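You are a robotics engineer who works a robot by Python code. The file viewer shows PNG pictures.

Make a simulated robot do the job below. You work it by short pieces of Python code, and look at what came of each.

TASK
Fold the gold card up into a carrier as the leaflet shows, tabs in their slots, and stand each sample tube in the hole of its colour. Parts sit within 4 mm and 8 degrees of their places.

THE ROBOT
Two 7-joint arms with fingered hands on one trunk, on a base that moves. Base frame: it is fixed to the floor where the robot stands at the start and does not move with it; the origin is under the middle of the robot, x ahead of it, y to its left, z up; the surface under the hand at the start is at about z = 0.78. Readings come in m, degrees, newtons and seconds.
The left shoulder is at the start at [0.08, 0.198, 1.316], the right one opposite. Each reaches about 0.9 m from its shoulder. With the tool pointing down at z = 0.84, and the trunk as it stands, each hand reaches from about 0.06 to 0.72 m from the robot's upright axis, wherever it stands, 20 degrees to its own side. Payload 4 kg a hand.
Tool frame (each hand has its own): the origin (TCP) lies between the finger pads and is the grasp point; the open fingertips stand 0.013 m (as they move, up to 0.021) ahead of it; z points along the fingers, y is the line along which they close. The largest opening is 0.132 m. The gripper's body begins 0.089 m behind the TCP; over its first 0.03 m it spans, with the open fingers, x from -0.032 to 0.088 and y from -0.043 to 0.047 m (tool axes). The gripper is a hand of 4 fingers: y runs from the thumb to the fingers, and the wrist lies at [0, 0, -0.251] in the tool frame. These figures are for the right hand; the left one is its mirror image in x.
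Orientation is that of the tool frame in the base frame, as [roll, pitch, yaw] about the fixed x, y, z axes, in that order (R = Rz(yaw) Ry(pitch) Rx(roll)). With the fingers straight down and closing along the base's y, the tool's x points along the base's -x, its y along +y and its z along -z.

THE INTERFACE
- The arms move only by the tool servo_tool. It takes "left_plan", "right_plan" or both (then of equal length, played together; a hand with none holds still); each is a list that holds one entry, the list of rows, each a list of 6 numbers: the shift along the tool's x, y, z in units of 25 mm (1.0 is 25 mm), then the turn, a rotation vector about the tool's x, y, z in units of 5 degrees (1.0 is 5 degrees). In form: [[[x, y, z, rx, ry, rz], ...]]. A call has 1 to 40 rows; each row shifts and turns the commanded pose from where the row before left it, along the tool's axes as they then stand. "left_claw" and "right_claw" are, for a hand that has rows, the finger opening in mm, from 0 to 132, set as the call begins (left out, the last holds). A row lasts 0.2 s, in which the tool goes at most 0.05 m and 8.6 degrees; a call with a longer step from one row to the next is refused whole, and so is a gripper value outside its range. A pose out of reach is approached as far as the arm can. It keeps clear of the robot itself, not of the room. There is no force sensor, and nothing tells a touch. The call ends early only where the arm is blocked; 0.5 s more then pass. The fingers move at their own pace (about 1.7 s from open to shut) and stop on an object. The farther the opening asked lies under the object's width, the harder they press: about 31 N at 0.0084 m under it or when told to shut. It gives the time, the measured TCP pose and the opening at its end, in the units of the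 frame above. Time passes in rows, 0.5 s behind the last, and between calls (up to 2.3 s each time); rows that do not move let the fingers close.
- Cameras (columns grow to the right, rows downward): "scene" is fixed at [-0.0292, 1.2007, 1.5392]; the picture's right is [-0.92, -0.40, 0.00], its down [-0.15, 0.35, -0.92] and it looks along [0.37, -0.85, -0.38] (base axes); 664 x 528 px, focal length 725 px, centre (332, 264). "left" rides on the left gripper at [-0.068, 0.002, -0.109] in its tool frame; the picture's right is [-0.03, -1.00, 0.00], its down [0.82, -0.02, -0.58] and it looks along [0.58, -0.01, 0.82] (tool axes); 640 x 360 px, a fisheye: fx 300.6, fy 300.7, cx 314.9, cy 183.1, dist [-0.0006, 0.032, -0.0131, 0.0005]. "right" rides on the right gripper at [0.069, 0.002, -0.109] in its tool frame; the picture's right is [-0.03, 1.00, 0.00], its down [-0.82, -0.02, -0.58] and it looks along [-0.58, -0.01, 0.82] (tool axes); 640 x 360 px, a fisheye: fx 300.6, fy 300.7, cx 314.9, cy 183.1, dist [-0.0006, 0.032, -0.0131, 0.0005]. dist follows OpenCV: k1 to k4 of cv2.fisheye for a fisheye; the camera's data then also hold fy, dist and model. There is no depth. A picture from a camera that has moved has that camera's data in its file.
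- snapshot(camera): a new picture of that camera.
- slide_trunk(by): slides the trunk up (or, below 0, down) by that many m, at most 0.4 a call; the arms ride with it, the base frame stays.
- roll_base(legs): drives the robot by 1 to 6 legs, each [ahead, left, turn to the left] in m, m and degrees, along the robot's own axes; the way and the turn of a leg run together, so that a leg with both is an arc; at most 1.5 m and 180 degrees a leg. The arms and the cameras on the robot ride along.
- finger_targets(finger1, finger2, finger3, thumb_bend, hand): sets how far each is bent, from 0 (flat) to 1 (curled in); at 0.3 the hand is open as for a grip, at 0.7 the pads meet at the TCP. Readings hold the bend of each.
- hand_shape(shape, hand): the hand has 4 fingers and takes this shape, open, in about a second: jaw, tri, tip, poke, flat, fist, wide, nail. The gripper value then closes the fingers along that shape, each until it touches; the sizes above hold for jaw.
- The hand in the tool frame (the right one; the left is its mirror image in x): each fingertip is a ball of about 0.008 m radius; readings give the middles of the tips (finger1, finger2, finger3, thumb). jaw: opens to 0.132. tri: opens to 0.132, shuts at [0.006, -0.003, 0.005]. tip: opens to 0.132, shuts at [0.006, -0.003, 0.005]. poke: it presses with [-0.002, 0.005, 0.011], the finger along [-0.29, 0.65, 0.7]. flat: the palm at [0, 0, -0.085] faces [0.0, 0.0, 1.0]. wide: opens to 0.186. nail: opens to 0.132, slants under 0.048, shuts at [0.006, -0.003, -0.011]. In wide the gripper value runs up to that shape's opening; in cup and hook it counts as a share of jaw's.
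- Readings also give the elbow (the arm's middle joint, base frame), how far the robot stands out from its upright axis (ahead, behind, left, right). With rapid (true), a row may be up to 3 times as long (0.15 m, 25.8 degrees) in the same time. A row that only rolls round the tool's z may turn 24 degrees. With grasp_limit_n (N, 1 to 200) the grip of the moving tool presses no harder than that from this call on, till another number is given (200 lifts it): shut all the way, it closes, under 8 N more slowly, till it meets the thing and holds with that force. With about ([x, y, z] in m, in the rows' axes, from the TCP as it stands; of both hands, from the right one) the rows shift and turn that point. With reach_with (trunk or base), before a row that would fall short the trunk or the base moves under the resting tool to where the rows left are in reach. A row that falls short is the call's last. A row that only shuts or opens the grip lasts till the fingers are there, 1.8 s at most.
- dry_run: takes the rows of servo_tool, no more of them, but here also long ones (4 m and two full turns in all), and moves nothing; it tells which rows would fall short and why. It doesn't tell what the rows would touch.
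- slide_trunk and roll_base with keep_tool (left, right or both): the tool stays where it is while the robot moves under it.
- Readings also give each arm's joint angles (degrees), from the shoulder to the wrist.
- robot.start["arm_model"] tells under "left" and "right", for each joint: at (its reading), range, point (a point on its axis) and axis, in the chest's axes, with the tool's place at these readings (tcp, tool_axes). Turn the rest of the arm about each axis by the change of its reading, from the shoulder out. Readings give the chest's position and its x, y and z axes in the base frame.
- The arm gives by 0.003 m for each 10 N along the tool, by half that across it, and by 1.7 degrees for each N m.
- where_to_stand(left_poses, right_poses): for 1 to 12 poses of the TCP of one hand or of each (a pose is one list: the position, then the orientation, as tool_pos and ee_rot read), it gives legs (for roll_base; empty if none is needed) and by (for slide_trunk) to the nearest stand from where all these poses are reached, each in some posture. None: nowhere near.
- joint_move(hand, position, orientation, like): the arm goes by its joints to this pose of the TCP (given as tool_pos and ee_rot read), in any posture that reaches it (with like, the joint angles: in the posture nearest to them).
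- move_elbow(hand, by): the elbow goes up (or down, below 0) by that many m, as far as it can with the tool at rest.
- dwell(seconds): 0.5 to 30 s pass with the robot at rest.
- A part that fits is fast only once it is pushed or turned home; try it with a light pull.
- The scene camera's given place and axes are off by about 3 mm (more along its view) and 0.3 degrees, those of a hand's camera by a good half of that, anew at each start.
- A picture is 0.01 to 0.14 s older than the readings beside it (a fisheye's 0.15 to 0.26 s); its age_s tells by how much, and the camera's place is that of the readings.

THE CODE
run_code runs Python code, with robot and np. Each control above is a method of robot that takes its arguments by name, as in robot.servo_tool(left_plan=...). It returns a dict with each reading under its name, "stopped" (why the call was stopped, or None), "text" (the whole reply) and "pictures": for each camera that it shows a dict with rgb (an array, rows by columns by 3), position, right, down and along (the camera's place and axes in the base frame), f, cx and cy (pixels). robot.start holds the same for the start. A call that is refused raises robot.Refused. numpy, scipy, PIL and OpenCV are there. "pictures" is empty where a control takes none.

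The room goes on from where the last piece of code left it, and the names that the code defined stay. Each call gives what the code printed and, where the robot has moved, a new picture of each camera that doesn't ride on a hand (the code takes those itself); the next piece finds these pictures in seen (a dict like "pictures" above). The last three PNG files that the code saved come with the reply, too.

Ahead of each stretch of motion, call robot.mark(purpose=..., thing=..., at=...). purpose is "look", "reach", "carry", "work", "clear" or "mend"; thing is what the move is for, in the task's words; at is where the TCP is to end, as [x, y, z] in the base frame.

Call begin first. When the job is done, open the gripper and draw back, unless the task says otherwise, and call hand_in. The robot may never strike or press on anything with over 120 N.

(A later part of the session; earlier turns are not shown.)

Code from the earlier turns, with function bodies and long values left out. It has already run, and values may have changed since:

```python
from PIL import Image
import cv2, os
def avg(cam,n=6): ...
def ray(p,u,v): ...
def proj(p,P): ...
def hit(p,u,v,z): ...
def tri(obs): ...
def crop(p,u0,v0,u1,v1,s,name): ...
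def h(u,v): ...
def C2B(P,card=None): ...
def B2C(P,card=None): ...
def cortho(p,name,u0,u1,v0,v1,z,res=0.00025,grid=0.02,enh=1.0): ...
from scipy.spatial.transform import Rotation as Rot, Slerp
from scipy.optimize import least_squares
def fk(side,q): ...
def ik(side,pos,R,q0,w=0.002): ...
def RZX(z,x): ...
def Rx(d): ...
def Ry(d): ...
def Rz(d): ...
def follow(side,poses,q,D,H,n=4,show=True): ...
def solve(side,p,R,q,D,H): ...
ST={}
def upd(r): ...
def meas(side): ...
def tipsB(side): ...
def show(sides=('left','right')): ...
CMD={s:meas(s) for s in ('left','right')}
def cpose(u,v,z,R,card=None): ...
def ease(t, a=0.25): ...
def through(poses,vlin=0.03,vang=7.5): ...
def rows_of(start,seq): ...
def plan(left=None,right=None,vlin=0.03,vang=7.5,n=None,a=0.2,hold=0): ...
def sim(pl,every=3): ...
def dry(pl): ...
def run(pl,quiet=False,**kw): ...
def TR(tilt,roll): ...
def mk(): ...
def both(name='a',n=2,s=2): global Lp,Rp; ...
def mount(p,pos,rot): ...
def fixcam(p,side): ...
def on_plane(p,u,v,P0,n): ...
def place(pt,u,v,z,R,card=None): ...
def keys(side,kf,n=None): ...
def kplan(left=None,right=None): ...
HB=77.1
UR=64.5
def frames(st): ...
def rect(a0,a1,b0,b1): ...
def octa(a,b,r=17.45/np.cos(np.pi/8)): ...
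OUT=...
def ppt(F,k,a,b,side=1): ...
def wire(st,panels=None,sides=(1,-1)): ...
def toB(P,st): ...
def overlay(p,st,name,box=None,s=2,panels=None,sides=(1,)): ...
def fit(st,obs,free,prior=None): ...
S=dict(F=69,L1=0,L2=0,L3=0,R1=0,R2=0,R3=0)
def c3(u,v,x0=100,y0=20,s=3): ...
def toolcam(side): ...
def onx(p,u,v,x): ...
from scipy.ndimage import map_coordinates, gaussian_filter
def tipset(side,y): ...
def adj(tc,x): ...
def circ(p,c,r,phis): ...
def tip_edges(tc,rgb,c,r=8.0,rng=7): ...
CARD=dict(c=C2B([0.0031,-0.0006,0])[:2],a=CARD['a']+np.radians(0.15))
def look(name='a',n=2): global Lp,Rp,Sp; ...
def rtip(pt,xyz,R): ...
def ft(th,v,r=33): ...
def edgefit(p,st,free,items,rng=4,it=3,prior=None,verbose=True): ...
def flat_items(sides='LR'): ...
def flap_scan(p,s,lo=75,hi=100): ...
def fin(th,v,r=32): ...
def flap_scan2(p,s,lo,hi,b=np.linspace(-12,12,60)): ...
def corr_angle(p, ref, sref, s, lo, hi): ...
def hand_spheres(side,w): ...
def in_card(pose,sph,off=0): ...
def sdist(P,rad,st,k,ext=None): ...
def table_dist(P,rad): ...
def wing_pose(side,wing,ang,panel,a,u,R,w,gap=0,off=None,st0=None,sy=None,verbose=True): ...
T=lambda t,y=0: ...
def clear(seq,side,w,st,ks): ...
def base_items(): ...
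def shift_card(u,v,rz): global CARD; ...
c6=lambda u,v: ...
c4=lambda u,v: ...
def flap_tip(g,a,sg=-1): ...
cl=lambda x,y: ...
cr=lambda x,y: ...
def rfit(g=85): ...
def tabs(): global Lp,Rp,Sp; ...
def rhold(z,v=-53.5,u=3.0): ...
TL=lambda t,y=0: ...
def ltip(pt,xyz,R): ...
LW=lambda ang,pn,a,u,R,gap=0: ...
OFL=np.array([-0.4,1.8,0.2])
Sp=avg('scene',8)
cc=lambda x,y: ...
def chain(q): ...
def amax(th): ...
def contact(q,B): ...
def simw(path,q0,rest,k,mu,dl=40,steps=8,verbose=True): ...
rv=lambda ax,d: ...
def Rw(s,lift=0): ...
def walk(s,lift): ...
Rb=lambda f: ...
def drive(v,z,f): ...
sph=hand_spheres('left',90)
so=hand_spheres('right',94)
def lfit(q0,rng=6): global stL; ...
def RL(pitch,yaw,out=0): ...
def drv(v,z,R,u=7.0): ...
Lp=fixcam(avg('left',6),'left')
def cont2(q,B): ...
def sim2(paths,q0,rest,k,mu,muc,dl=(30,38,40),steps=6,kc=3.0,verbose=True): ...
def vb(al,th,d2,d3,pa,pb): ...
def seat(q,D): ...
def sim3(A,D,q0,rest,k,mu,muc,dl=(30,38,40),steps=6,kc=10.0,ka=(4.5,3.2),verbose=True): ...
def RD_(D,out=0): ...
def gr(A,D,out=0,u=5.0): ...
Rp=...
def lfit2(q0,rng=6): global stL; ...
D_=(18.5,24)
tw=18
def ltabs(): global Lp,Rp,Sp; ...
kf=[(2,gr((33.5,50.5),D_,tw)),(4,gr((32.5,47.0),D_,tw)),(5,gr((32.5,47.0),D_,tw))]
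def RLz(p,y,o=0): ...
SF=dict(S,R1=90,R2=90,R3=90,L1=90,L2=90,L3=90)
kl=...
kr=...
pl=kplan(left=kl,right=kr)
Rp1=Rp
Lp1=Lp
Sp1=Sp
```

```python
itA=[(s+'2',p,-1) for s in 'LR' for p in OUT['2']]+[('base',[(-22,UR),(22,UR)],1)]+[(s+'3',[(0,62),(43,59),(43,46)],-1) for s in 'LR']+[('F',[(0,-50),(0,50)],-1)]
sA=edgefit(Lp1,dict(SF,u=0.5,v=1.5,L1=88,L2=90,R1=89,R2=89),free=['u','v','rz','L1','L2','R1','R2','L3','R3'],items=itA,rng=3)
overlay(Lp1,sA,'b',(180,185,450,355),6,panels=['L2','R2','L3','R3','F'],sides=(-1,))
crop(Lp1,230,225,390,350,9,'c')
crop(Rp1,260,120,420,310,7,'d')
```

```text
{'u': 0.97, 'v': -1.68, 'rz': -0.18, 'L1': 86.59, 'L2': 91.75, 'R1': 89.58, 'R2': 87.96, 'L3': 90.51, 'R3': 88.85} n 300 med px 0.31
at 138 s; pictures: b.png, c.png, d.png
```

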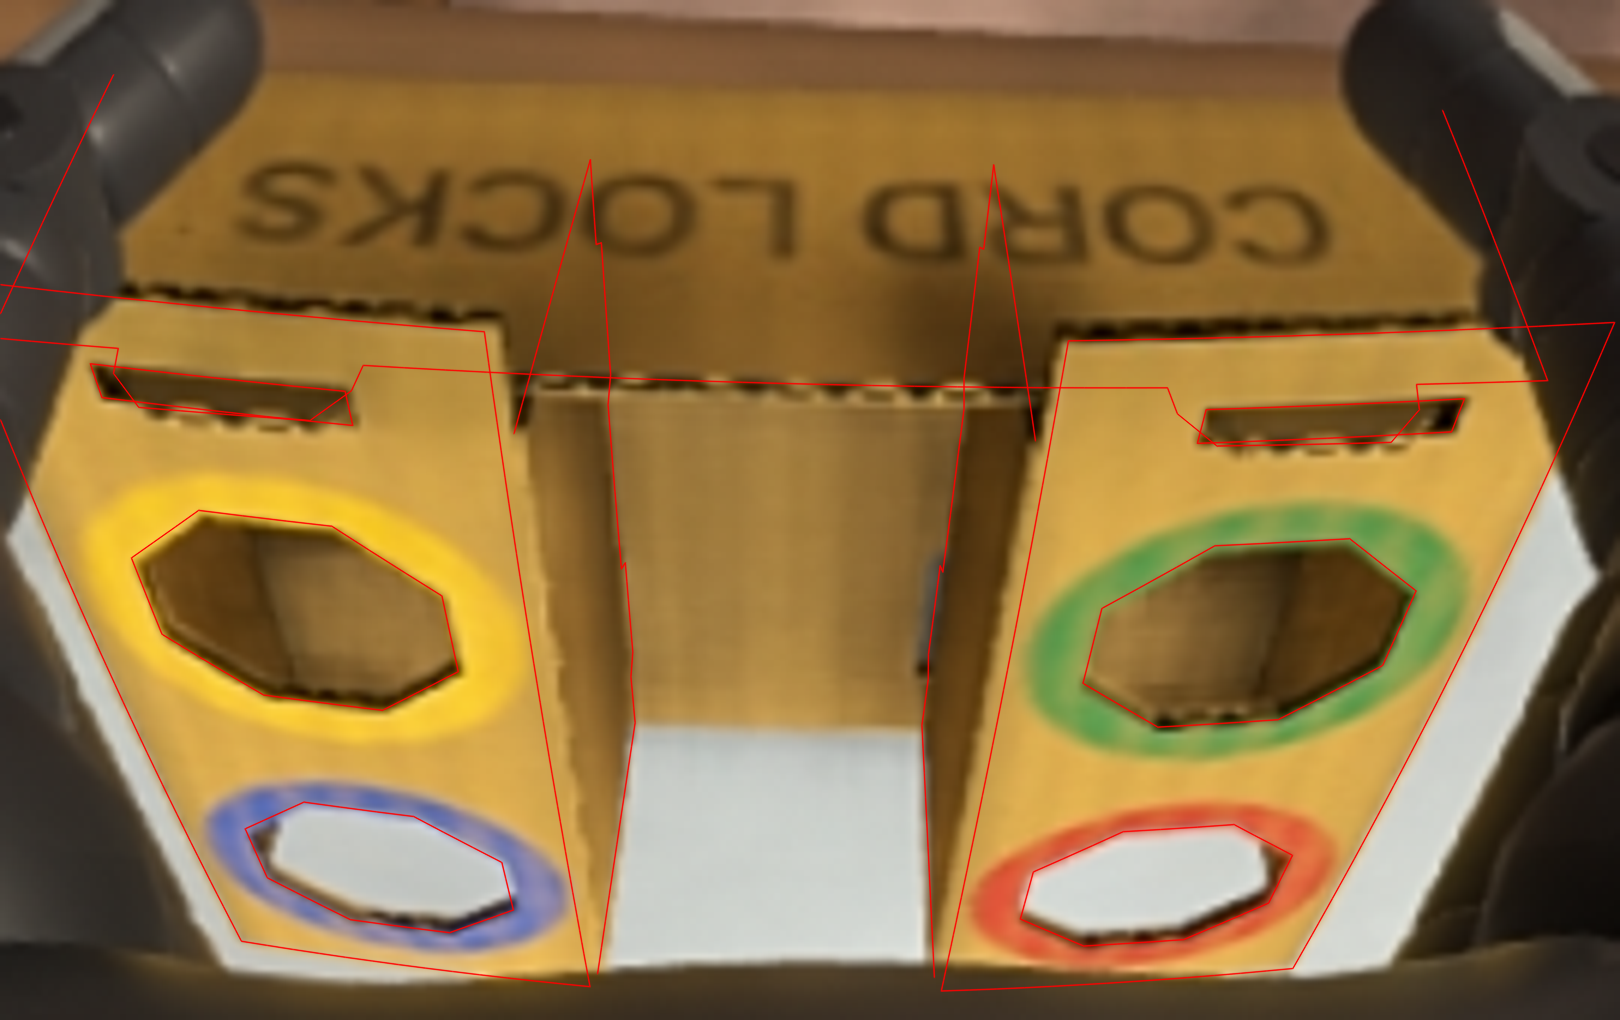

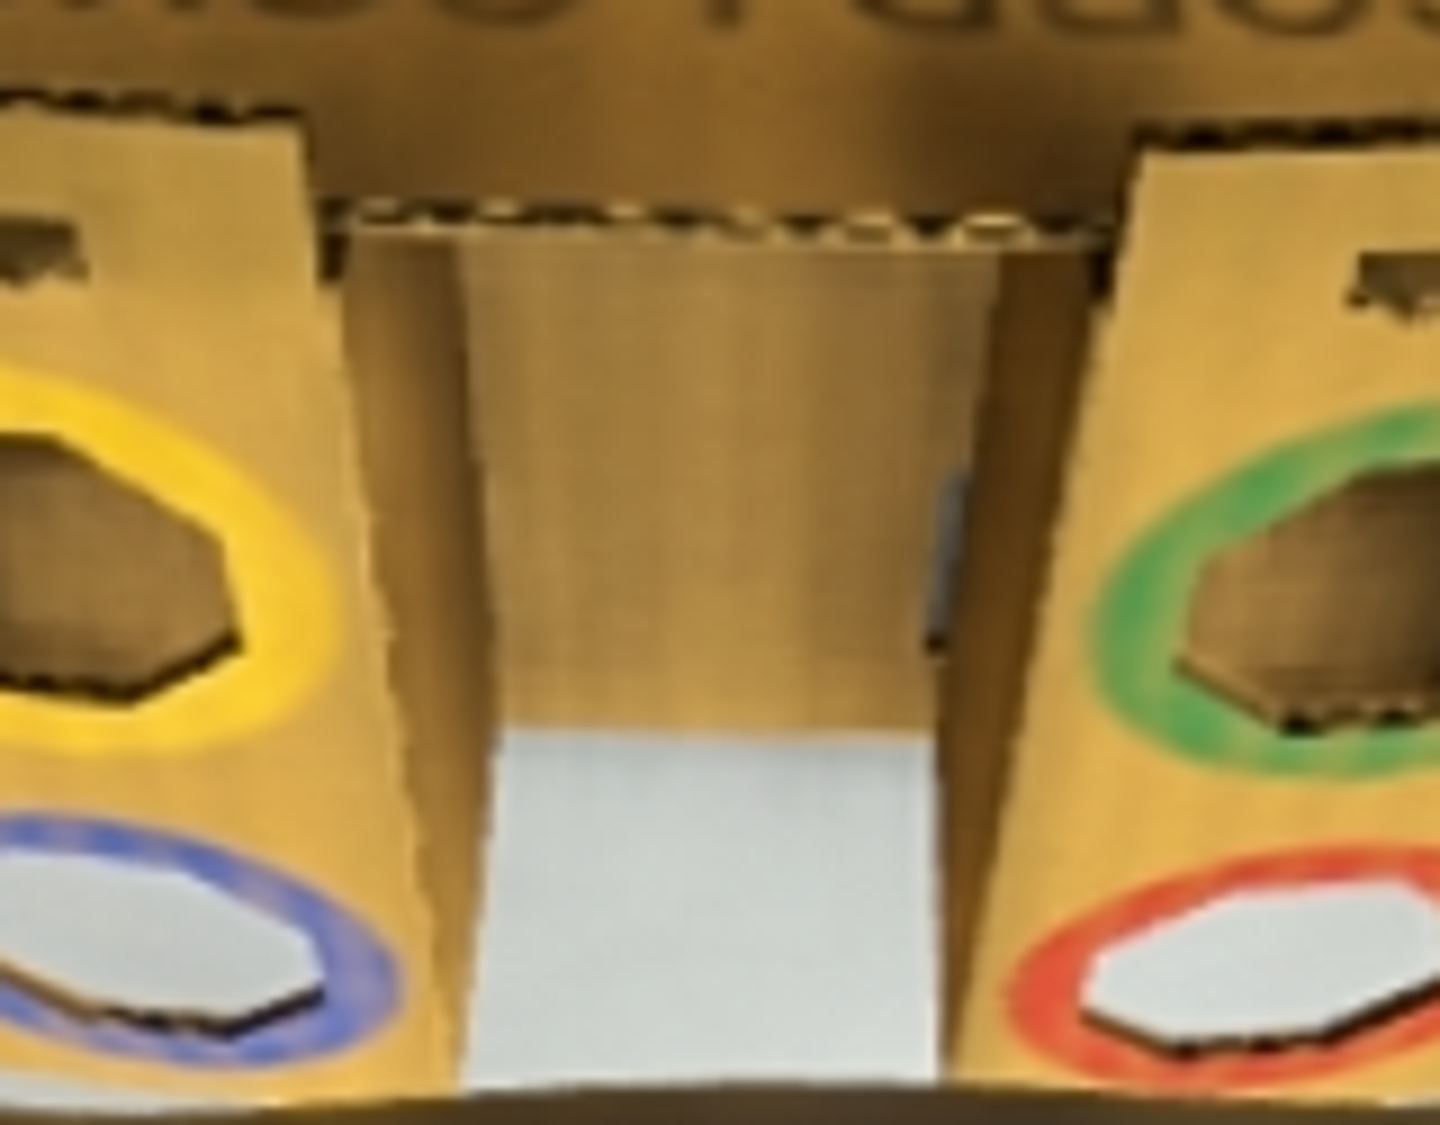

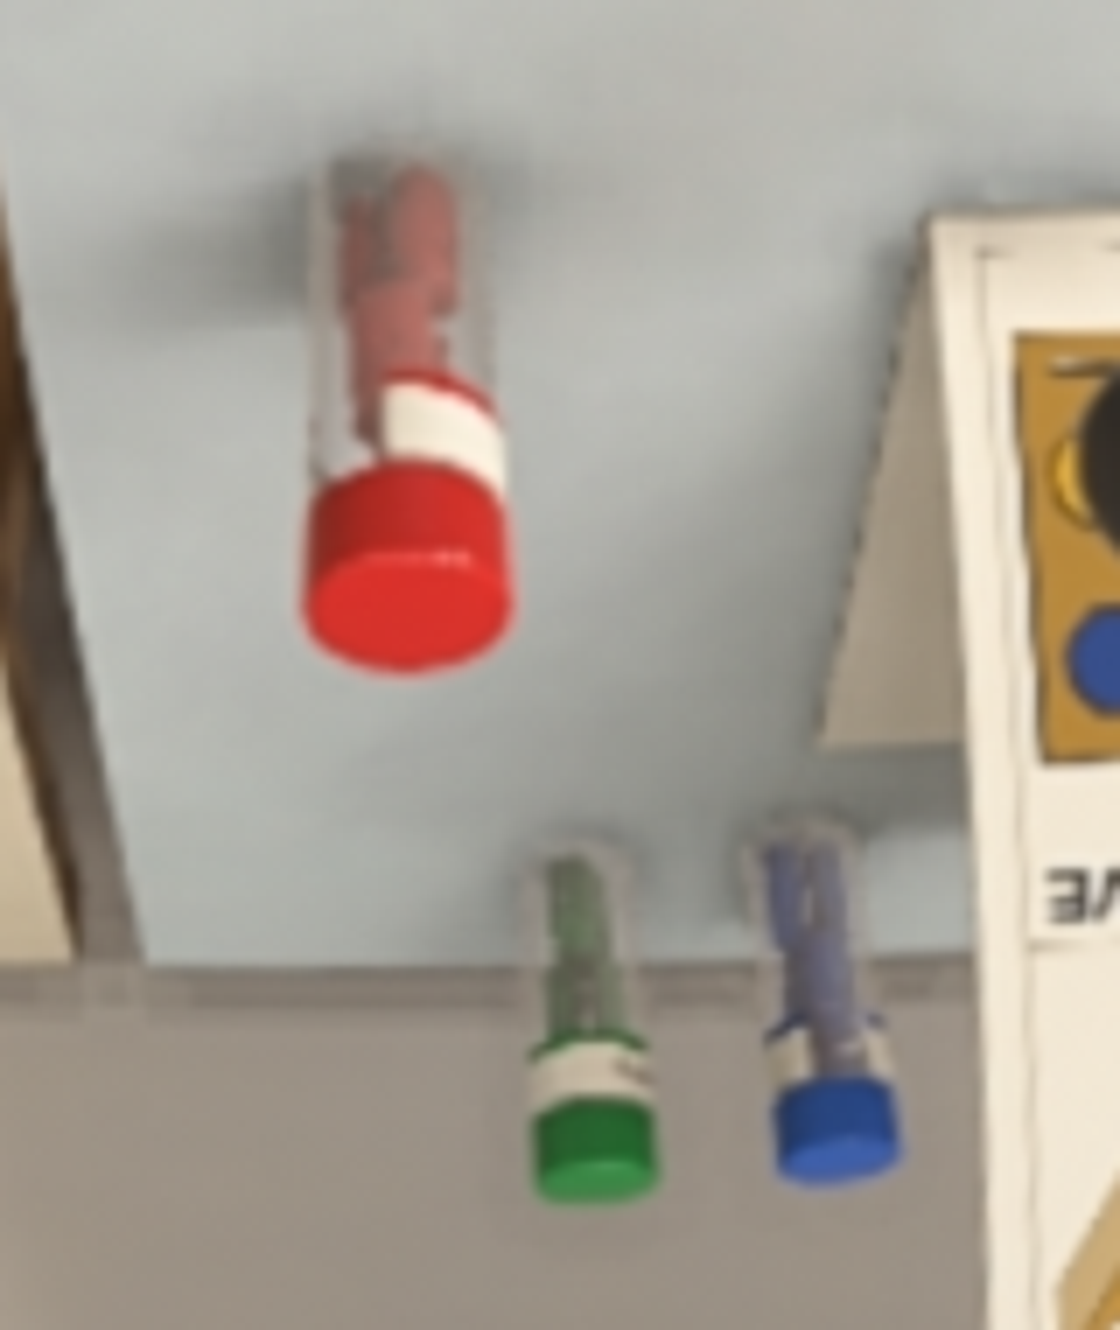

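```python
NV=np.array([np.cos(np.radians(-11)),np.sin(np.radians(-11))]); TV=np.array([-NV[1],NV[0]])
nt=lambda P:np.round([np.dot(np.asarray(P)[...,:2],NV),np.dot(np.asarray(P)[...,:2],TV)],4).T
def circ(c,z,r,n=72):
    t=np.linspace(0,2*np.pi,n,endpoint=False); return np.stack([c[0]+r*np.cos(t),c[1]+r*np.sin(t),np.full(n,z)],1)
cd=lambda x,y:c3(x,y,260,120,7)
print('give',Rp1['give'])
for nm,top,bot,wd in (('red',(407,615),(400,150),212),('green',(597,1180),(577,840),126),('blue',(838,1160),(803,820),126)):
    b=hit(Rp1,*cd(*bot),0.780); d=b[:2]-Rp1['position'][:2]; b[:2]+=d/np.linalg.norm(d)*0.0145
    r_=ray(Rp1,*cd(*top))[0]; s_=np.linalg.norm(b[:2]-Rp1['position'][:2])/np.linalg.norm(r_[:2]); T_=Rp1['position']+s_*r_
    print(nm,'base',np.round(b,4),'top',np.round(T_,4),'nt',nt(b),'cap dia',wd/7/300.6*s_)
crop(Sp1,360,238,400,298,12,'b'); crop(Sp1,165,255,265,375,8,'c')
for nm,uv in (('back edge',(560,1235-720)),('back edge2',(790,1235-720)),('right edge',(482,722-720)),('leaflet corner',(786,1022-720)),('foot plate',(757,1172-720)),('leaflet left',(1204,1022-720))):
    P=hit(Rp1,*h(*uv),0.78); print(nm,np.round(P,3),nt(P))
for nm,uv in (('leg foot inner front',(497,100)),('leg foot inner rear',(500,122)),('leg outer',(472,99)),('left leg',(1083,175)),('left leg',(1078,198))):
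    P=hit(Lp1,*h(*uv),0.0); print(nm,np.round(P,3),nt(P))
print('robot',nt(np.array(ST['robot x, y, heading'][:2])),ST['stands out'],robot.start.get('stands out'))
```

```text
give [ 3.7115 -2.7237  3.1075]
red base [ 0.5446 -0.4062  0.78  ] top [ 0.5445 -0.4066  0.8752] nt [ 0.6121 -0.2948] cap dia 0.03390684977542373
green base [ 0.8033 -0.4036  0.78  ] top [ 0.8033 -0.4041  0.8761] nt [ 0.8656 -0.2429] cap dia 0.033787976959638616
blue base [ 0.8076 -0.3384  0.78  ] top [ 0.8077 -0.3407  0.8764] nt [ 0.8573 -0.1781] cap dia 0.03394543594182088
back edge [ 0.839 -0.544  0.78 ] [ 0.9272 -0.3737]
back edge2 [ 0.899 -0.295  0.78 ] [ 0.9392 -0.1178]
right edge [ 0.335 -0.44   0.78 ] [ 0.4133 -0.3683]
leaflet corner [ 0.567 -0.305  0.78 ] [ 0.6145 -0.1911]
foot plate [ 0.754 -0.33   0.78 ] [ 0.8034 -0.1805]
leaflet left [0.629 0.118 0.78 ] [0.5948 0.236 ]
leg foot inner front [ 0.295 -0.369  0.   ] [ 0.3599 -0.306 ]
leg foot inner rear [ 0.331 -0.372  0.   ] [ 0.3959 -0.302 ]
leg outer [ 0.285 -0.408  0.   ] [ 0.3575 -0.3463]
left leg [0.505 0.672 0.   ] [0.3673 0.7563]
left leg [0.552 0.669 0.   ] [0.414  0.7619]
robot [-0.1443 -0.0896] [0.607, 0.275, 0.29, 0.283] [0.483, 0.275, 0.323, 0.432]
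at 138 s; pictures: b.png, c.png
```

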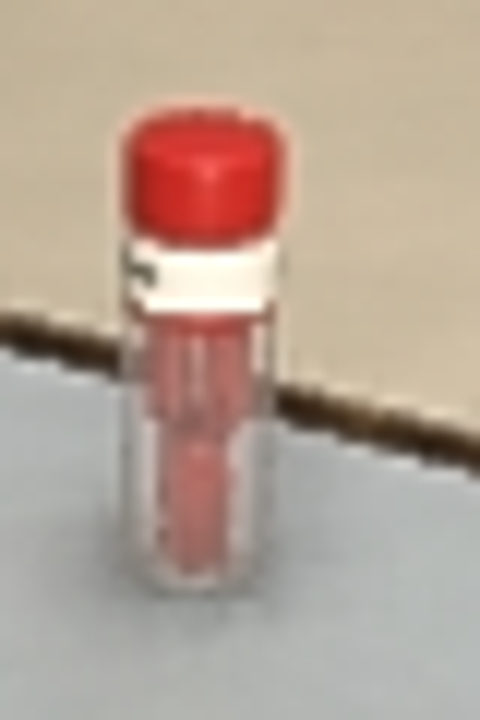

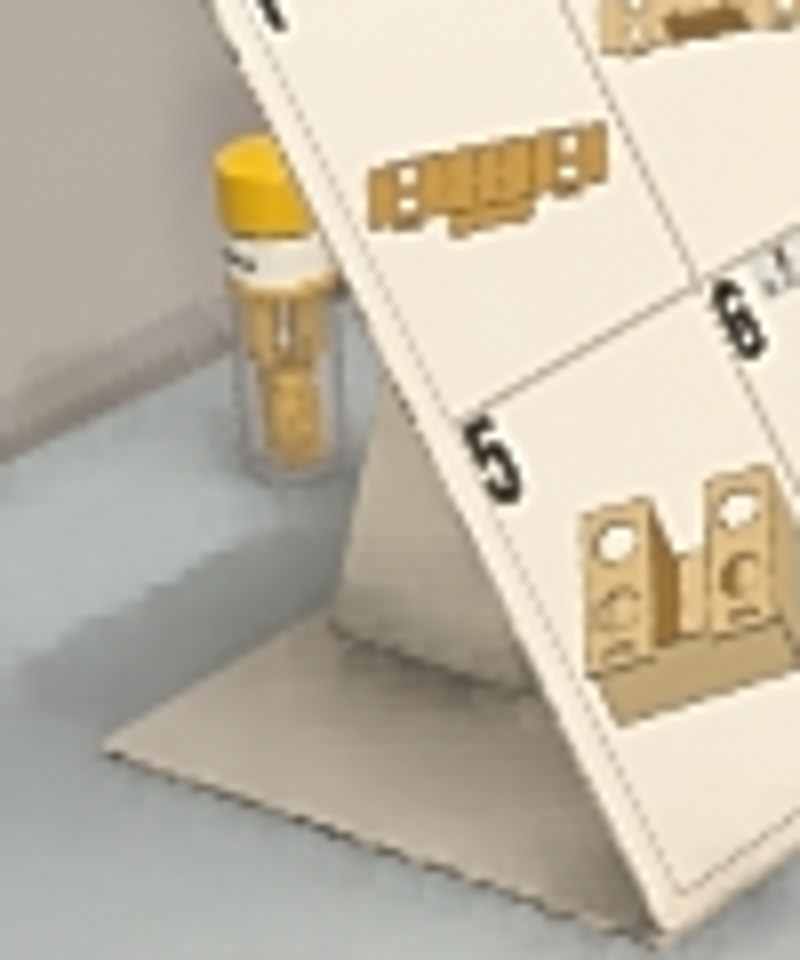

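```python
cs=lambda x,y:c3(x,y,165,255,8); cr_=lambda x,y:c3(x,y,360,238,12)
red_s=hit(Sp1,*cr_(205,140),0.8755); print('red by scene top',red_s, 'base',hit(Sp1,*cr_(200,567),0.78))
yt=hit(Sp1,*cs(268,158),0.8755); yb=hit(Sp1,*cs(291,462),0.78); print('yellow',yt,yb,nt(yt),nt(yb))
print('carrier bias',B2C(hit(Sp1,*proj(Sp1,C2B([0.033,0.05,0.047])),0.827)))
for uv in ((183,235),(302,186)): print('leaflet top',[ (z,nt(hit(Sp1,*uv,z))) for z in (1.035,1.045,1.055)])
def NT(n,t,z): return np.r_[n*NV+t*TV,z]
RT0=Rz(-11)
eul=lambda R:[float(x) for x in Rot.from_matrix(R).as_euler('xyz',degrees=True)]
rn,rt_=nt(np.array(ST['robot x, y, heading'][:2]))
def can(side,n,t,z,R,stand):
    p=NT(n-stand[0]+rn,t-stand[1]+rt_,z); r=robot.where_to_stand(**{side+'_poses':[[float(x) for x in p]+eul(RT0@R)]})
    return (r.get('legs'),r.get('by'))
stand=(0.21,0.015)
for nm,side,n,t,z,R in (('green','right',0.866,-0.243,0.868,TR(0,0)),('green up','right',0.866,-0.243,0.92,TR(0,0)),('green p6','right',0.866,-0.243,0.92,TR(6,0)),('blue','right',0.857,-0.178,0.9,TR(0,-30)),('yellow','left',0.87,0.083,0.868,TR(0,180)),('yellow up','left',0.85,0.083,1.16,TR(0,180)),('yellow up20','left',0.85,0.083,1.16,TR(20,180)),
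   ('hole g','right',0.437,-0.045,0.868,TR(0,0)),('hole g up','right',0.437,-0.045,0.97,TR(0,0)),('hole b up','right',0.497,-0.145,0.97,TR(0,0)),('hole y','left',0.437,-0.145,0.868,TR(0,180)),('hole y up','left',0.437,-0.145,0.98,TR(0,180))):
    print(nm,can(side,n,t,z,R,stand))
```

```text
red by scene top [ 0.5519 -0.4042  0.8755] base [ 0.5488 -0.399   0.78  ]
yellow [ 0.8747 -0.0878  0.8755] [ 0.8719 -0.0837  0.78  ] [0.8754 0.0807] [0.8719 0.0842]
carrier bias [0.0329 0.0502 0.047 ]
leaflet top [(1.035, array([0.7702, 0.2151])), (1.045, array([0.7498, 0.2341])), (1.055, array([0.7294, 0.2531]))]
leaflet top [(1.035, array([ 0.7828, -0.201 ])), (1.045, array([ 0.7622, -0.1737])), (1.055, array([ 0.7415, -0.1465]))]
green ([[0.075, 0.0, 0.0]], -0.1)
green up ([[0.075, 0.0, 0.0]], 0.0)
green p6 ([[0.075, 0.0, 0.0]], 0.0)
blue ([[0.075, 0.0, 0.0]], 0.0)
yellow ([[0.15, 0.0, 0.0]], 0.0)
yellow up ([[0.075, 0.0, 0.0]], 0.1)
yellow up20 ([], 0.0)
hole g ([], 0.0)
hole g up ([], 0.1)
hole b up ([], 0.1)
hole y ([[0.0, -0.075, 0.0]], 0.0)
hole y up ([[-0.075, -0.075, 0.0]], 0.0)
at 138 s; pictures: scene
```

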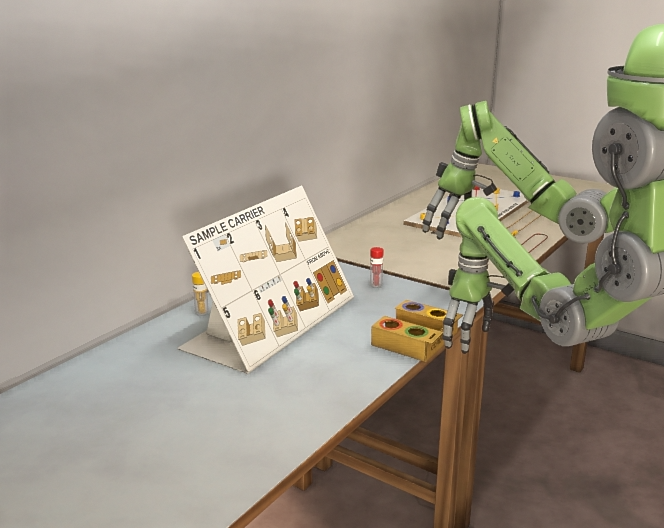

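```python
AM=robot.start['arm_model']
for s in ('left','right'): print(s,AM[s]['range'])
P_=np.array(AM['left']['point']); print(np.round(np.linalg.norm(np.diff(P_,axis=0),axis=1),4), np.linalg.norm(P_[-1]-np.array(AM['left']['tcp'])))
print(ST['chest position'],{k:v for k,v in ST.items() if 'chest' in k or 'trunk' in k})
```

```text
left [[-107.0, 107.0], [-66.0, 124.0], [-26.0, 95.0], [2.0, 147.0], [-164.0, 164.0], [-164.0, 164.0], [-172.0, 172.0]]
right [[-107.0, 107.0], [-66.0, 124.0], [-26.0, 95.0], [2.0, 147.0], [-164.0, 164.0], [-164.0, 164.0], [-172.0, 172.0]]
[0.1001 0.1679 0.1717 0.1041 0.2074 0.07  ] 0.1814004685771236
[-0.1559, -0.0613, 1.309] {'trunk travel left (down, up)': [-0.7, 0.14], 'chest position': [-0.1559, -0.0613, 1.309], 'chest axes': [[0.9812, -0.1931, -0.002], [0.1931, 0.9812, 0.0004], [0.0019, -0.0008, 1.0]]}
at 138 s; pictures: none, as the robot has not moved
```

```python
def ikN(side,n,t,z,R,stand,zc=1.309,q0=None,hd=0):
    A=Rz(hd); p=A.T@np.array([n-stand[0],t-stand[1],z-zc])
    best=None
    for qq in ([q0] if q0 is not None else [ST[side+'_joint angles'],[0,30,30,30,160,90,30],[0,-10,50,60,150,120,30]]):
        q,e,er=ik(side,p,A.T@R,qq)
        if best is None or e+er<best[1]+best[2]-0.01: best=(q,e,er)
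    q,e,er=best; pts=fk(side,q)[2]@A.T+np.array([stand[0],stand[1],zc])
    return q,e,er,pts
def dry_at(side,n,t,z,R,stand,dz=0):
    p=NT(n-stand[0]+rn,t-stand[1]+rt_,z-dz); seq=through([CMD[side],(p,RT0@R)],0.03,7.5)[0]
    seq=[seq(x) for x in np.linspace(0,1,25)[1:]]
    return robot.dry_run(**{side+'_plan':[rows_of(CMD[side],seq)]})['text'].split('\n')[0][:260]
for nm,side,n,t,z,R in (('green','right',0.866,-0.243,0.868,TR(0,0)),('green p8','right',0.866,-0.243,0.868,TR(8,0)),('blue','right',0.857,-0.178,0.9,TR(5,-30)),('yellow','left',0.868,0.083,0.868,TR(0,180)),('yellow p8','left',0.868,0.083,0.868,TR(8,180)),('yellow up','left',0.85,0.083,1.16,TR(8,180)),
   ('hole g up','right',0.437,-0.045,0.97,TR(0,0)),('hole g up p8','right',0.437,-0.045,0.97,TR(8,0)),('hole b up','right',0.497,-0.145,0.97,TR(8,0)),('hole y','left',0.437,-0.145,0.868,TR(8,180)),('hole y up','left',0.437,-0.145,0.98,TR(8,180))):
    q,e,er,pts=ikN(side,n,t,z,R,stand); print(nm,np.round(q),round(e,1),round(er,1),'elbow',np.round(pts[3],2)); print('    ',dry_at(side,n,t,z,R,stand))
```

```text
green [  6.  43.  12.  41. 140. 119.  44.] 0.0 0.0 elbow [ 0.56 -0.21  1.12]
     every row is in reach
green p8 [  6.  32.  19.  52. 142. 116.  45.] 0.0 0.0 elbow [ 0.53 -0.21  1.09]
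     every row is in reach
blue [ -0.  31.  22.  53. 135. 128.  15.] 0.0 0.0 elbow [ 0.53 -0.18  1.1 ]
     every row is in reach
yellow [-13.  49.   8.  36. 142. 114.  65.] 0.0 0.0 elbow [0.57 0.15 1.14]
     every row is in reach
yellow p8 [-13.  36.  16.  48. 141. 113.  66.] 0.0 0.0 elbow [0.53 0.15 1.1 ]
     every row is in reach
yellow up [-14.  44.  59.  22. 105. 162.  30.] 0.0 0.0 elbow [0.55 0.15 1.26]
     every row is in reach
hole g up [-43. -64.  72. 114. 108. 162.  60.] 13.9 4.8 elbow [ 0.22 -0.24  1.07]
     right hand would fall short: row 21, 22, 23, 24 (row 21: joint 2, 6 at its end (1 is at the shoulder); short by 0.013 m and 1.0 degrees; the last pose is in reach with the trunk moved by 0.05 m; with reach_with the robot looks for a place from which the rows a
hole g up p8 [-50. -64.  69. 119. 101. 162.  64.] 4.1 1.5 elbow [ 0.22 -0.26  1.07]
     every row is in reach
hole b up [-12. -63.  71. 118. 106. 162.  29.] 0.0 0.0 elbow [ 0.2  -0.2   1.07]
     every row is in reach
hole y [-72. -13.  45.  82. 113. 146. 100.] 0.0 0.0 elbow [0.31 0.13 1.02]
     left hand would fall short: row 18, 19, 20, 21, 22, 23, 24 (row 18: the arm would meet the other arm; short by 0.009 m and 0.0 degrees; no clear posture reaches the last pose from here; it does with the base -0.071 m ahead and -0.071 to the left; it does with 
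hole y up [-72. -25.  85.  59.  99. 162.  86.] 0.0 0.0 elbow [0.32 0.12 1.11]
     left hand would fall short: row 17, 18, 19, 20, 21, 22, 23, 24 (row 17: the arm would meet the other arm; short by 0.012 m and 0.0 degrees; no clear posture reaches the last pose from here; it does with the base 0.0 m ahead and -0.1 to the left; with reach_wit
at 138 s; pictures: scene
```

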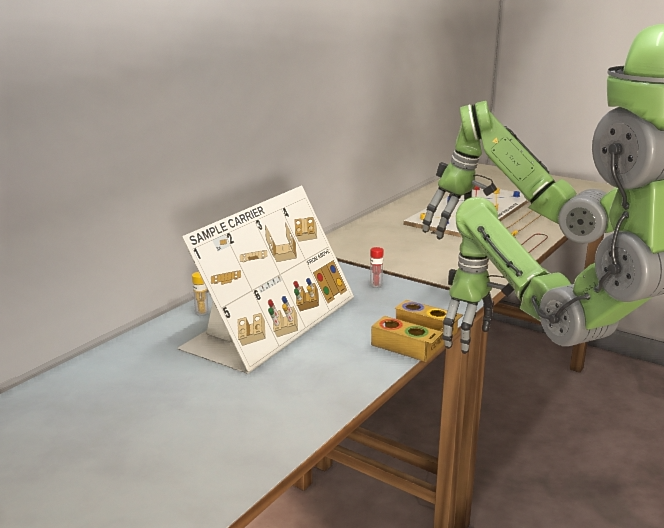

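```python
def NP(n,t,z,R): return NT(n,t,z),RT0@R
R180=RL(0,180,0)
kl=[(2,cpose(-104,1,48,R180)),(5,cpose(-75,1,48,R180)),(10,cpose(-10,1,48,R180)),(12,cpose(-24,3,58,R180)),(16,cpose(-75,60,125,RL(0,180,0))),(26,NP(0.16,0.185,0.97,TR(8,180))),(27,NP(0.16,0.185,0.97,TR(8,180)))]
kr=[(14,NP(0.578,-0.297,0.945,TR(13,0))),(27,NP(0.578,-0.297,0.945,TR(13,0)))]
pl=kplan(left=kl,right=kr); sim(pl,4); dry(pl)
print([int((np.linalg.norm(in_card(p,sph)[:,None]-in_card(q,so)[None],axis=2)-sph[:,3][:,None]-so[:,3][None]).min()) for p,q in zip(pl['left'],pl['right'])])
```

```text
left 0 [-31.  -8.  37.  79. 126. 140.  69.] 0.0 0.0
left 4 [-29.  -0.  34.  73. 128. 137.  68.] 0.0 0.0
left 8 [-25.  12.  28.  63. 133. 131.  69.] 0.0 0.0
left 12 [-25.   6.  35.  67. 127. 139.  63.] 0.0 0.0
left 16 [-19. -19.  63.  73. 107. 162.  38.] 0.0 0.0
left 20 [ -3. -50.  79.  93. 107. 162.  21.] 0.0 0.0
left 24 [ 21. -60.  76. 109. 111. 162.  -1.] 0.0 0.0
left 26 [ 22. -61.  76. 110. 111. 162.  -3.] 0.0 0.0
right 0 [  2.   7.  44.  77. 118. 151.  25.] 0.0 0.0
right 4 [  1.  17.  36.  71. 125. 142.  32.] 0.0 0.0
right 8 [  1.  32.  24.  59. 135. 127.  43.] 0.0 0.0
right 12 [  1.  44.  15.  48. 142. 115.  51.] 0.0 0.0
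right 16 [  1.  45.  14.  47. 142. 115.  51.] 0.0 0.0
right 20 [  1.  45.  14.  47. 142. 115.  51.] 0.0 0.0
right 24 [  1.  45.  14.  47. 142. 115.  51.] 0.0 0.0
right 26 [  1.  45.  14.  47. 142. 115.  51.] 0.0 0.0
27 rows; left hand would fall short: row 23, 24, 25, 26 (row 23: the arm would meet the robot's body; short by 0.023 m and 1.0 degrees; the last pose is in reach with the trunk moved by 0.1 m; with reach_with the robot looks for a place from which the rows are in reach)
left fingertips at the last pose, as now bent (base frame): [[0.166, 0.103, 0.962], [0.201, 0.096, 0.967], [0.221, 0.2, 0.967], [0.186, 0.207, 0.962]]
right fingertips at the last pose, as now bent (base frame): [[0.505, -0.344, 0.937], [0.54, -0.351, 0.945], [0.519, -0.458, 0.946], [0.483, -0.452, 0.937]]
[135, 133, 134, 135, 136, 137, 136, 136, 138, 142, 150, 161, 174, 188, 207, 227, 252, 283, 316, 351, 386, 419, 449, 472, 488, 494, 494]
at 138 s; pictures: scene
```

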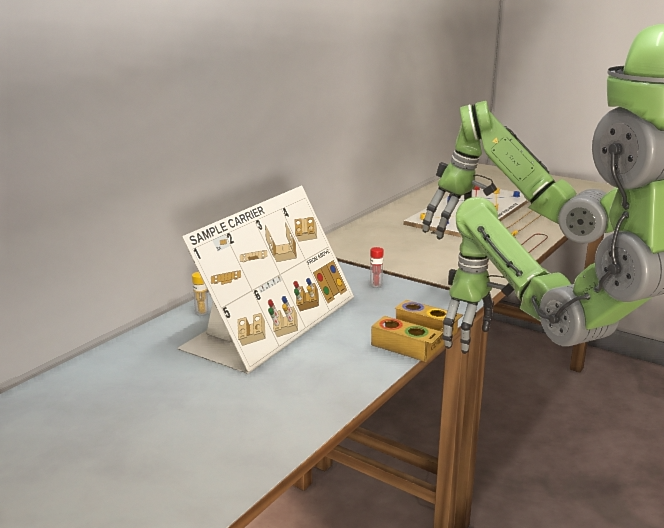

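```python
LP_=NP(0.285,0.085,1.11,TR(32,180))
kl=[(2,cpose(-104,1,48,R180)),(5,cpose(-75,1,48,R180)),(10,cpose(-10,1,48,R180)),(12,cpose(-23,2,58,R180)),(16,cpose(-60,45,135,TR(8,180))),(26,LP_),(27,LP_)]
pl=kplan(left=kl,right=kr); sim({'left':pl['left']},4)
txt=robot.dry_run(**{s+'_plan':[rows_of(CMD[s],seq)] for s,seq in pl.items()})['text']; print(txt)
if txt.startswith('every row'):
    robot.mark(purpose='carry',thing='folded carrier: push it back from the table edge',at=[float(x) for x in kl[2][1][0]])
    run(pl,right_claw=52); look(n=5); Rp2=Rp
```

```text
left 0 [-31.  -8.  37.  79. 126. 140.  69.] 0.0 0.0
left 4 [-29.  -0.  34.  73. 128. 137.  68.] 0.0 0.0
left 8 [-25.  12.  28.  63. 133. 131.  69.] 0.0 0.0
left 12 [-25.   7.  34.  68. 127. 138.  64.] 0.0 0.0
left 16 [-23. -14.  55.  84. 111. 153.  48.] 0.0 0.0
left 20 [-16. -32.  72.  99. 102. 160.  32.] 0.0 0.0
left 24 [ -7. -40.  81. 108. 103. 162.  22.] 0.0 0.0
left 26 [ -6. -40.  82. 108. 104. 162.  21.] 0.0 0.0
every row is in reach
left fingertips at the last pose, as now bent (base frame): [[0.274, -0.02, 1.096], [0.304, -0.026, 1.115], [0.324, 0.078, 1.115], [0.295, 0.084, 1.096]]
right fingertips at the last pose, as now bent (base frame): [[0.505, -0.344, 0.937], [0.54, -0.351, 0.945], [0.519, -0.458, 0.946], [0.483, -0.452, 0.937]]
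t 143.8 stopped None robot [-0.1587, -0.0604, -11.1] chest [-0.1565, -0.0602, 1.3207]
left card mm [-95.4 182.9 329.4] rot [-180.0, -31.9, -11.0] w 0.0892 q [-5.5, -45.2, 83.2, 107.8, 114.4, 150.6, 31.1]
    tips [[-109.1, 130.2, 315.3], [-79.0, 130.0, 335.0], [-76.6, 235.9, 334.3], [-106.8, 236.3, 315.7]]
right card mm [ 188.6 -206.   167.9] rot [-179.8, 13.2, 169.0] w 0.0513 q [0.6, 47.7, 6.2, 53.4, 141.7, 115.2, 51.1]
    tips [[173.6, -172.2, 157.9], [208.4, -173.3, 167.3], [206.9, -240.5, 167.3], [170.2, -239.2, 159.0]]
left meas-cmd mm [ 0.9  0.9 -0.6] deg [ 0.   0.1 -0. ]
right meas-cmd mm [1.3 1.1 2.9] deg [-0.2 -0.2 -0. ]
at 144 s; pictures: scene, a.png
```

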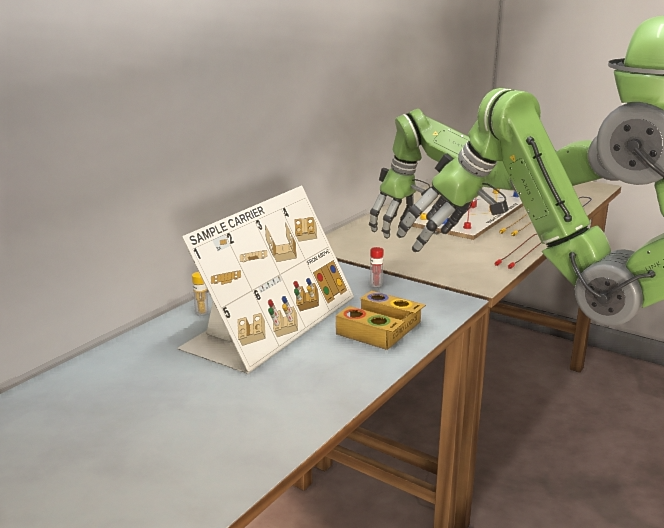

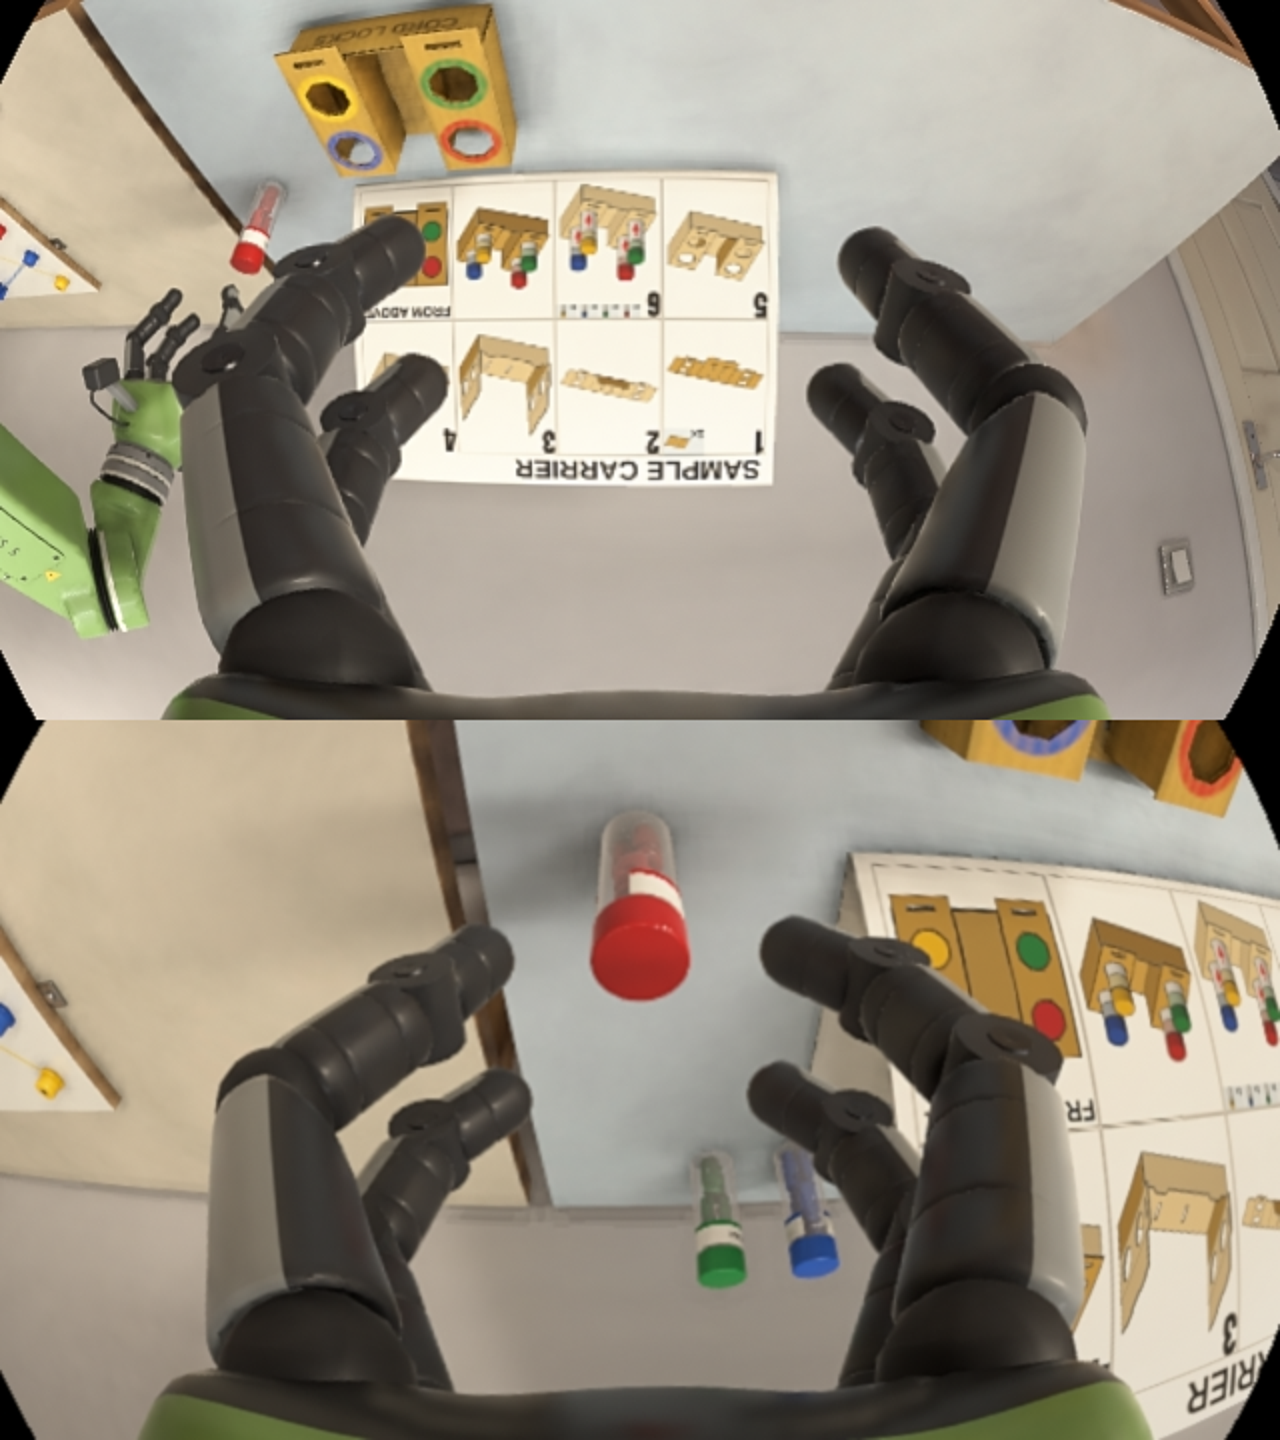

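```python
shift_card(93,0,0); Lp2=Lp; Sp2=Sp
SF=dict(S,R1=88.5,R2=89,R3=90,L1=88.3,L2=90,L3=90)
itT=[(s+'2',p,-1) for s in 'LR' for p in OUT['2']]
sC=edgefit(Lp2,dict(SF),free=['u','v','rz'],items=itT,rng=5)
sC2=edgefit(Sp2,dict(sC),free=['u','v'],items=itT,rng=5)
overlay(Lp2,sC,'b',(125,0,275,100),8,panels=['L2','R2','F'],sides=(-1,))
def capfit(p,c0,col,z=0.8755,r=0.0163,hc=0.019,free_z=False,free_r=False,name=None,it=3):
    """fit the cap's outline: its silhouette is the hull of the upper and lower rim"""
    from scipy.spatial import ConvexHull
    im=p['rgb'].astype(float); R_,G_,B_=im[...,0],im[...,1],im[...,2]; s=R_+G_+B_+30
    g={'red':(R_-G_)/s,'green':(G_-R_)/s,'blue':(B_-R_)/s,'yellow':(R_+G_-2*B_)/s/1.5}[col]; g=gaussian_filter(g,0.4)
    x=np.array([c0[0],c0[1],z,r,hc])
    for k in range(it):
        th=np.linspace(0,2*np.pi,90,endpoint=False)
        def pts(x): return np.vstack([circ(x,x[2],x[3],90),circ(x,x[2]-x[4],x[3],90)])
        U=proj(p,pts(x)); idx=ConvexHull(U).vertices; U0=U[idx]; cen=np.where((idx<90)[:,None],U[:90].mean(0),U[90:].mean(0))
        Tn=proj(p,pts(x)[(idx//90)*90+(idx+1)%90])-proj(p,pts(x)[(idx//90)*90+(idx-1)%90]); N=np.stack([-Tn[:,1],Tn[:,0]],1); N/=np.linalg.norm(N,axis=1,keepdims=True); N*=np.sign(((U0-cen)*N).sum(1))[:,None]
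        ts=np.arange(-7,7.01,0.2) if k==0 else np.arange(-2.5,2.51,0.1); Q=U0[:,None]+N[:,None]*ts[None,:,None]
        v=map_coordinates(g,[Q[...,1],Q[...,0]],order=1,mode='nearest'); dv=-np.gradient(v,axis=1)/(ts[1]-ts[0]); i=dv.argmax(1); ok=(dv.max(1)>0.03)&(i>0)&(i<len(ts)-1); Q=Q[np.arange(len(idx)),i]
        fr=[0,1]+([2] if free_z else [])+([3,4] if free_r else [])
        def f(y):
            x2=x.copy(); x2[fr]=y; return ((proj(p,pts(x2)[idx])-Q)*N).sum(1)[ok]
        so_=least_squares(f,x[fr],loss='cauchy',f_scale=0.4,x_scale=0.001); x[fr]=so_.x
    print(col,np.round(x*1000,1),'nt',nt(x),'n',ok.sum(),'med %.2f'%np.median(np.abs(so_.fun)))
    if name:
        c_=proj(p,[x[0],x[1],x[2]-0.02]).astype(int); b=(c_[0]-60,c_[1]-60,c_[0]+60,c_[1]+60); I=np.array(Image.fromarray(p['rgb']).crop(b).resize((840,840),Image.BICUBIC))
        for zz,rr in ((x[2],x[3]),(x[2]-x[4],x[3]),(x[2]-0.0955,x[3]-0.001)):
            cv2.polylines(I,[np.round(((proj(p,circ(x,zz,rr))+0.5-np.array(b[:2]))*7-0.5)*16).astype(np.int32)],True,(0,255,255),1,cv2.LINE_AA,4)
        Image.fromarray(I).save(name+'.png')
    return x
TB={}
for col,c0 in (('red',(0.5446,-0.4064)),('green',(0.8033,-0.404)),('blue',(0.8076,-0.3395))):
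    a=capfit(Rp1,c0,col,free_r=True); b=capfit(Rp2,c0,col,free_r=True,name='c' if col=='red' else None); TB[col]=b
print('leaflet top-left',tri([(Lp2,*h(772,483)),(Sp2,183,235)]))
```

```text
{'u': -0.17, 'v': -1.3, 'rz': -0.15} n 264 med px 0.47
{'u': 8.51, 'v': 3.57} n 246 med px 0.40
red [ 543.6 -406.4  875.5   15.5   17.9] nt [ 0.6112 -0.2952] n 92 med 0.15
red [ 544.  -406.   875.5   16.2   18. ] nt [ 0.6115 -0.2948] n 92 med 0.15
green [ 804.6 -404.4  875.5   14.5   15.6] nt [ 0.867  -0.2434] n 92 med 0.31
green [ 811.8 -404.6  875.5   14.8   18.1] nt [ 0.8741 -0.2423] n 92 med 0.17
blue [ 811.9 -340.   875.5   14.3   18.1] nt [ 0.8619 -0.1788] n 92 med 0.16
blue [ 815.8 -339.5  875.5   15.4   18. ] nt [ 0.8656 -0.1776] n 92 med 0.17
leaflet top-left (array([0.7797, 0.088 , 1.0435]), [0.001965679658914752, 0.0019656796589148954])
at 144 s; pictures: b.png, c.png
```

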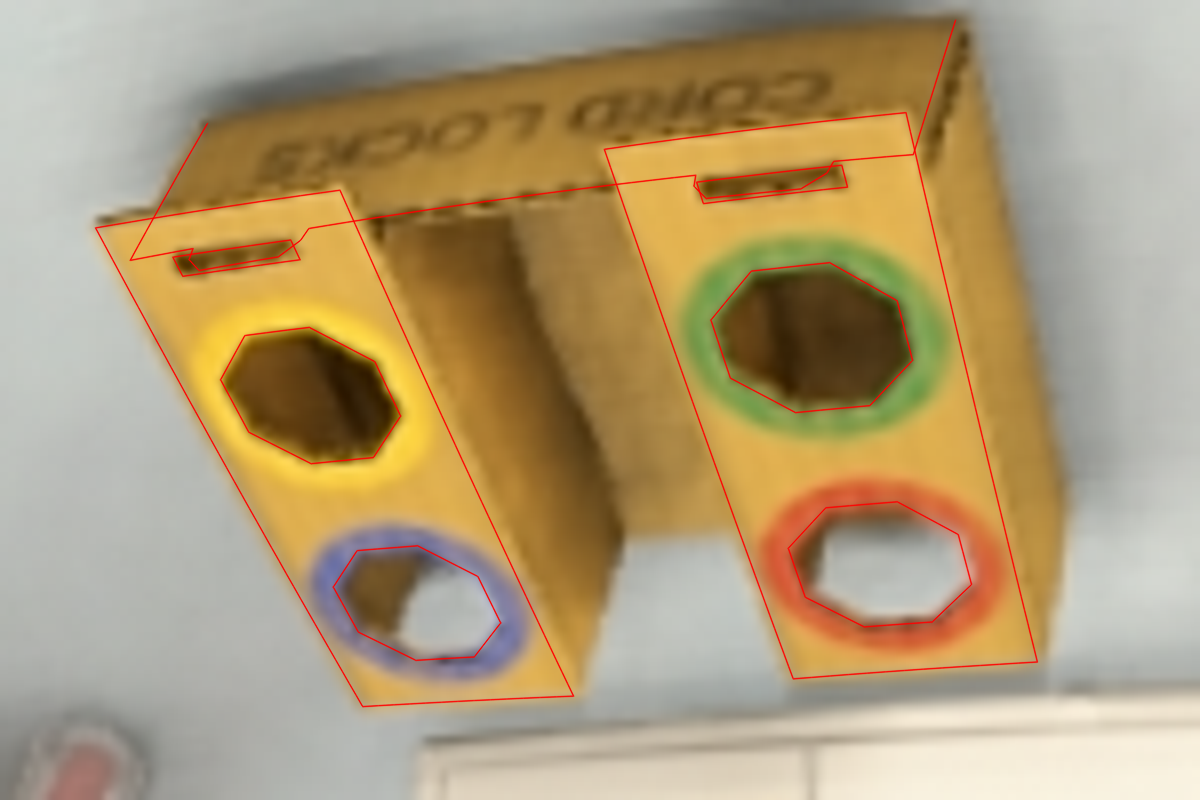

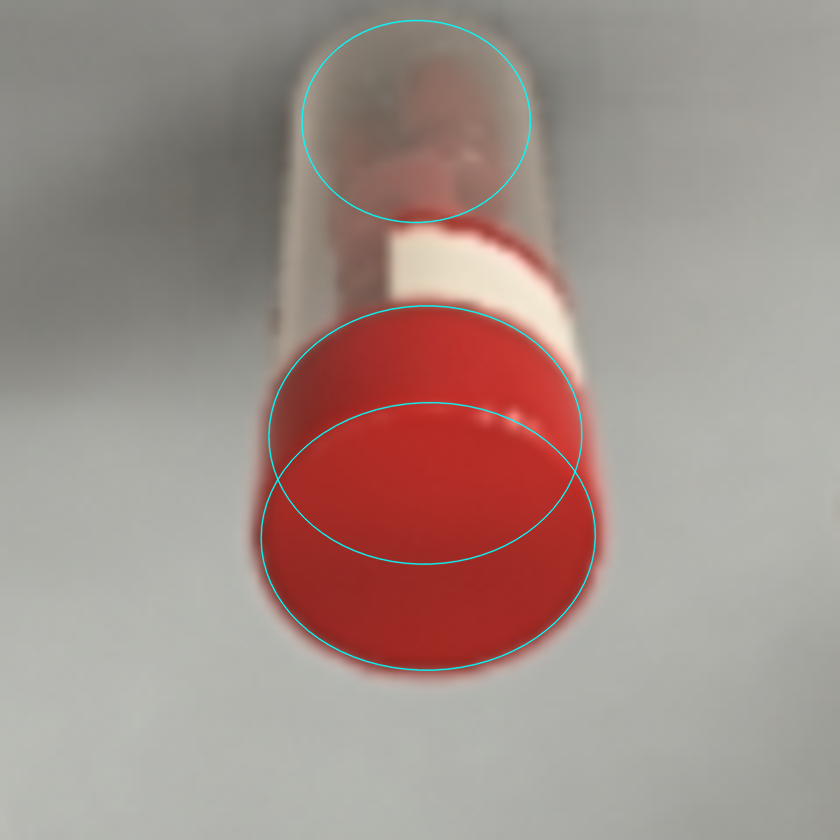

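```python
CARD0=dict(CARD)
robot.mark(purpose='reach',thing='sample tubes: roll to where all four are in reach',at=[float(x) for x in CMD['right'][0]])
r=upd(robot.roll_base(legs=[[0.16,0.105,0],[0.194,0,0]],keep_tool='right')); print(r['stopped'],r['text'][:400])
for s in ('left','right'): CMD[s]=meas(s)
show(); print(nt(np.array(ST['robot x, y, heading'][:2])),nt(meas('right')[0]),nt(meas('left')[0]))
look(n=5); Rp3=Rp; Lp3=Lp; Sp3=Sp
TB3={col:capfit(Rp3,TB[col][:2],col,free_r=True) for col in ('red','green','blue')}
```

```text
None time_s: 152.4
left_tool_pos: [0.6667, 0.0614, 1.1093]
left_ee_rot: [-179.8, -31.9, -11.2]
left_width: 0.0892
left_shape: jaw
left_bend: [0.43, 0.43, 0.43, 0.43]
left_fingertips: [[-0.018, 0.053, 0.0054], [0.018, 0.0525, 0.0046], [0.0174, -0.0534, 0.0051], [-0.018, -0.0531, 0.0049]]
left_joint angles: [-5.6, -44.8, 83.2, 107.2, 114.3, 150.6, 31.2]
left_elbow: [0.3424, 0.1481, 1.0897]
right_tool_pos
t 152.4 stopped None robot [0.2098, -0.0253, -11.3] chest [0.2117, -0.0286, 1.3187]
left card mm [170.8 275.7 329.3] rot [-179.8, -31.9, -11.2] w 0.0892 q [-5.6, -44.8, 83.2, 107.2, 114.3, 150.6, 31.2]
    tips [[157.0, 223.1, 315.0], [187.2, 222.8, 334.8], [189.7, 328.6, 334.3], [159.5, 329.2, 315.8]]
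right card mm [  94.1 -208.   166.3] rot [-179.8, 13.0, 168.7] w 0.0513 q [25.4, -31.8, 49.1, 111.7, 116.1, 159.4, -2.1]
    tips [[79.3, -174.1, 156.4], [114.0, -175.3, 165.6], [112.3, -242.5, 165.6], [75.5, -241.0, 157.4]]
[0.2108 0.0152] [ 0.5779 -0.2979] [0.6427 0.1875]
red [ 540.9 -407.1  875.5   16.    17. ] nt [ 0.6087 -0.2964] n 92 med 0.15
green [ 800.6 -406.4  875.5   14.6   17. ] nt [ 0.8635 -0.2462] n 92 med 0.16
blue [ 805.7 -343.   875.5   14.7   17.8] nt [ 0.8563 -0.1829] n 91 med 0.20
at 152 s; pictures: scene, a.png
```

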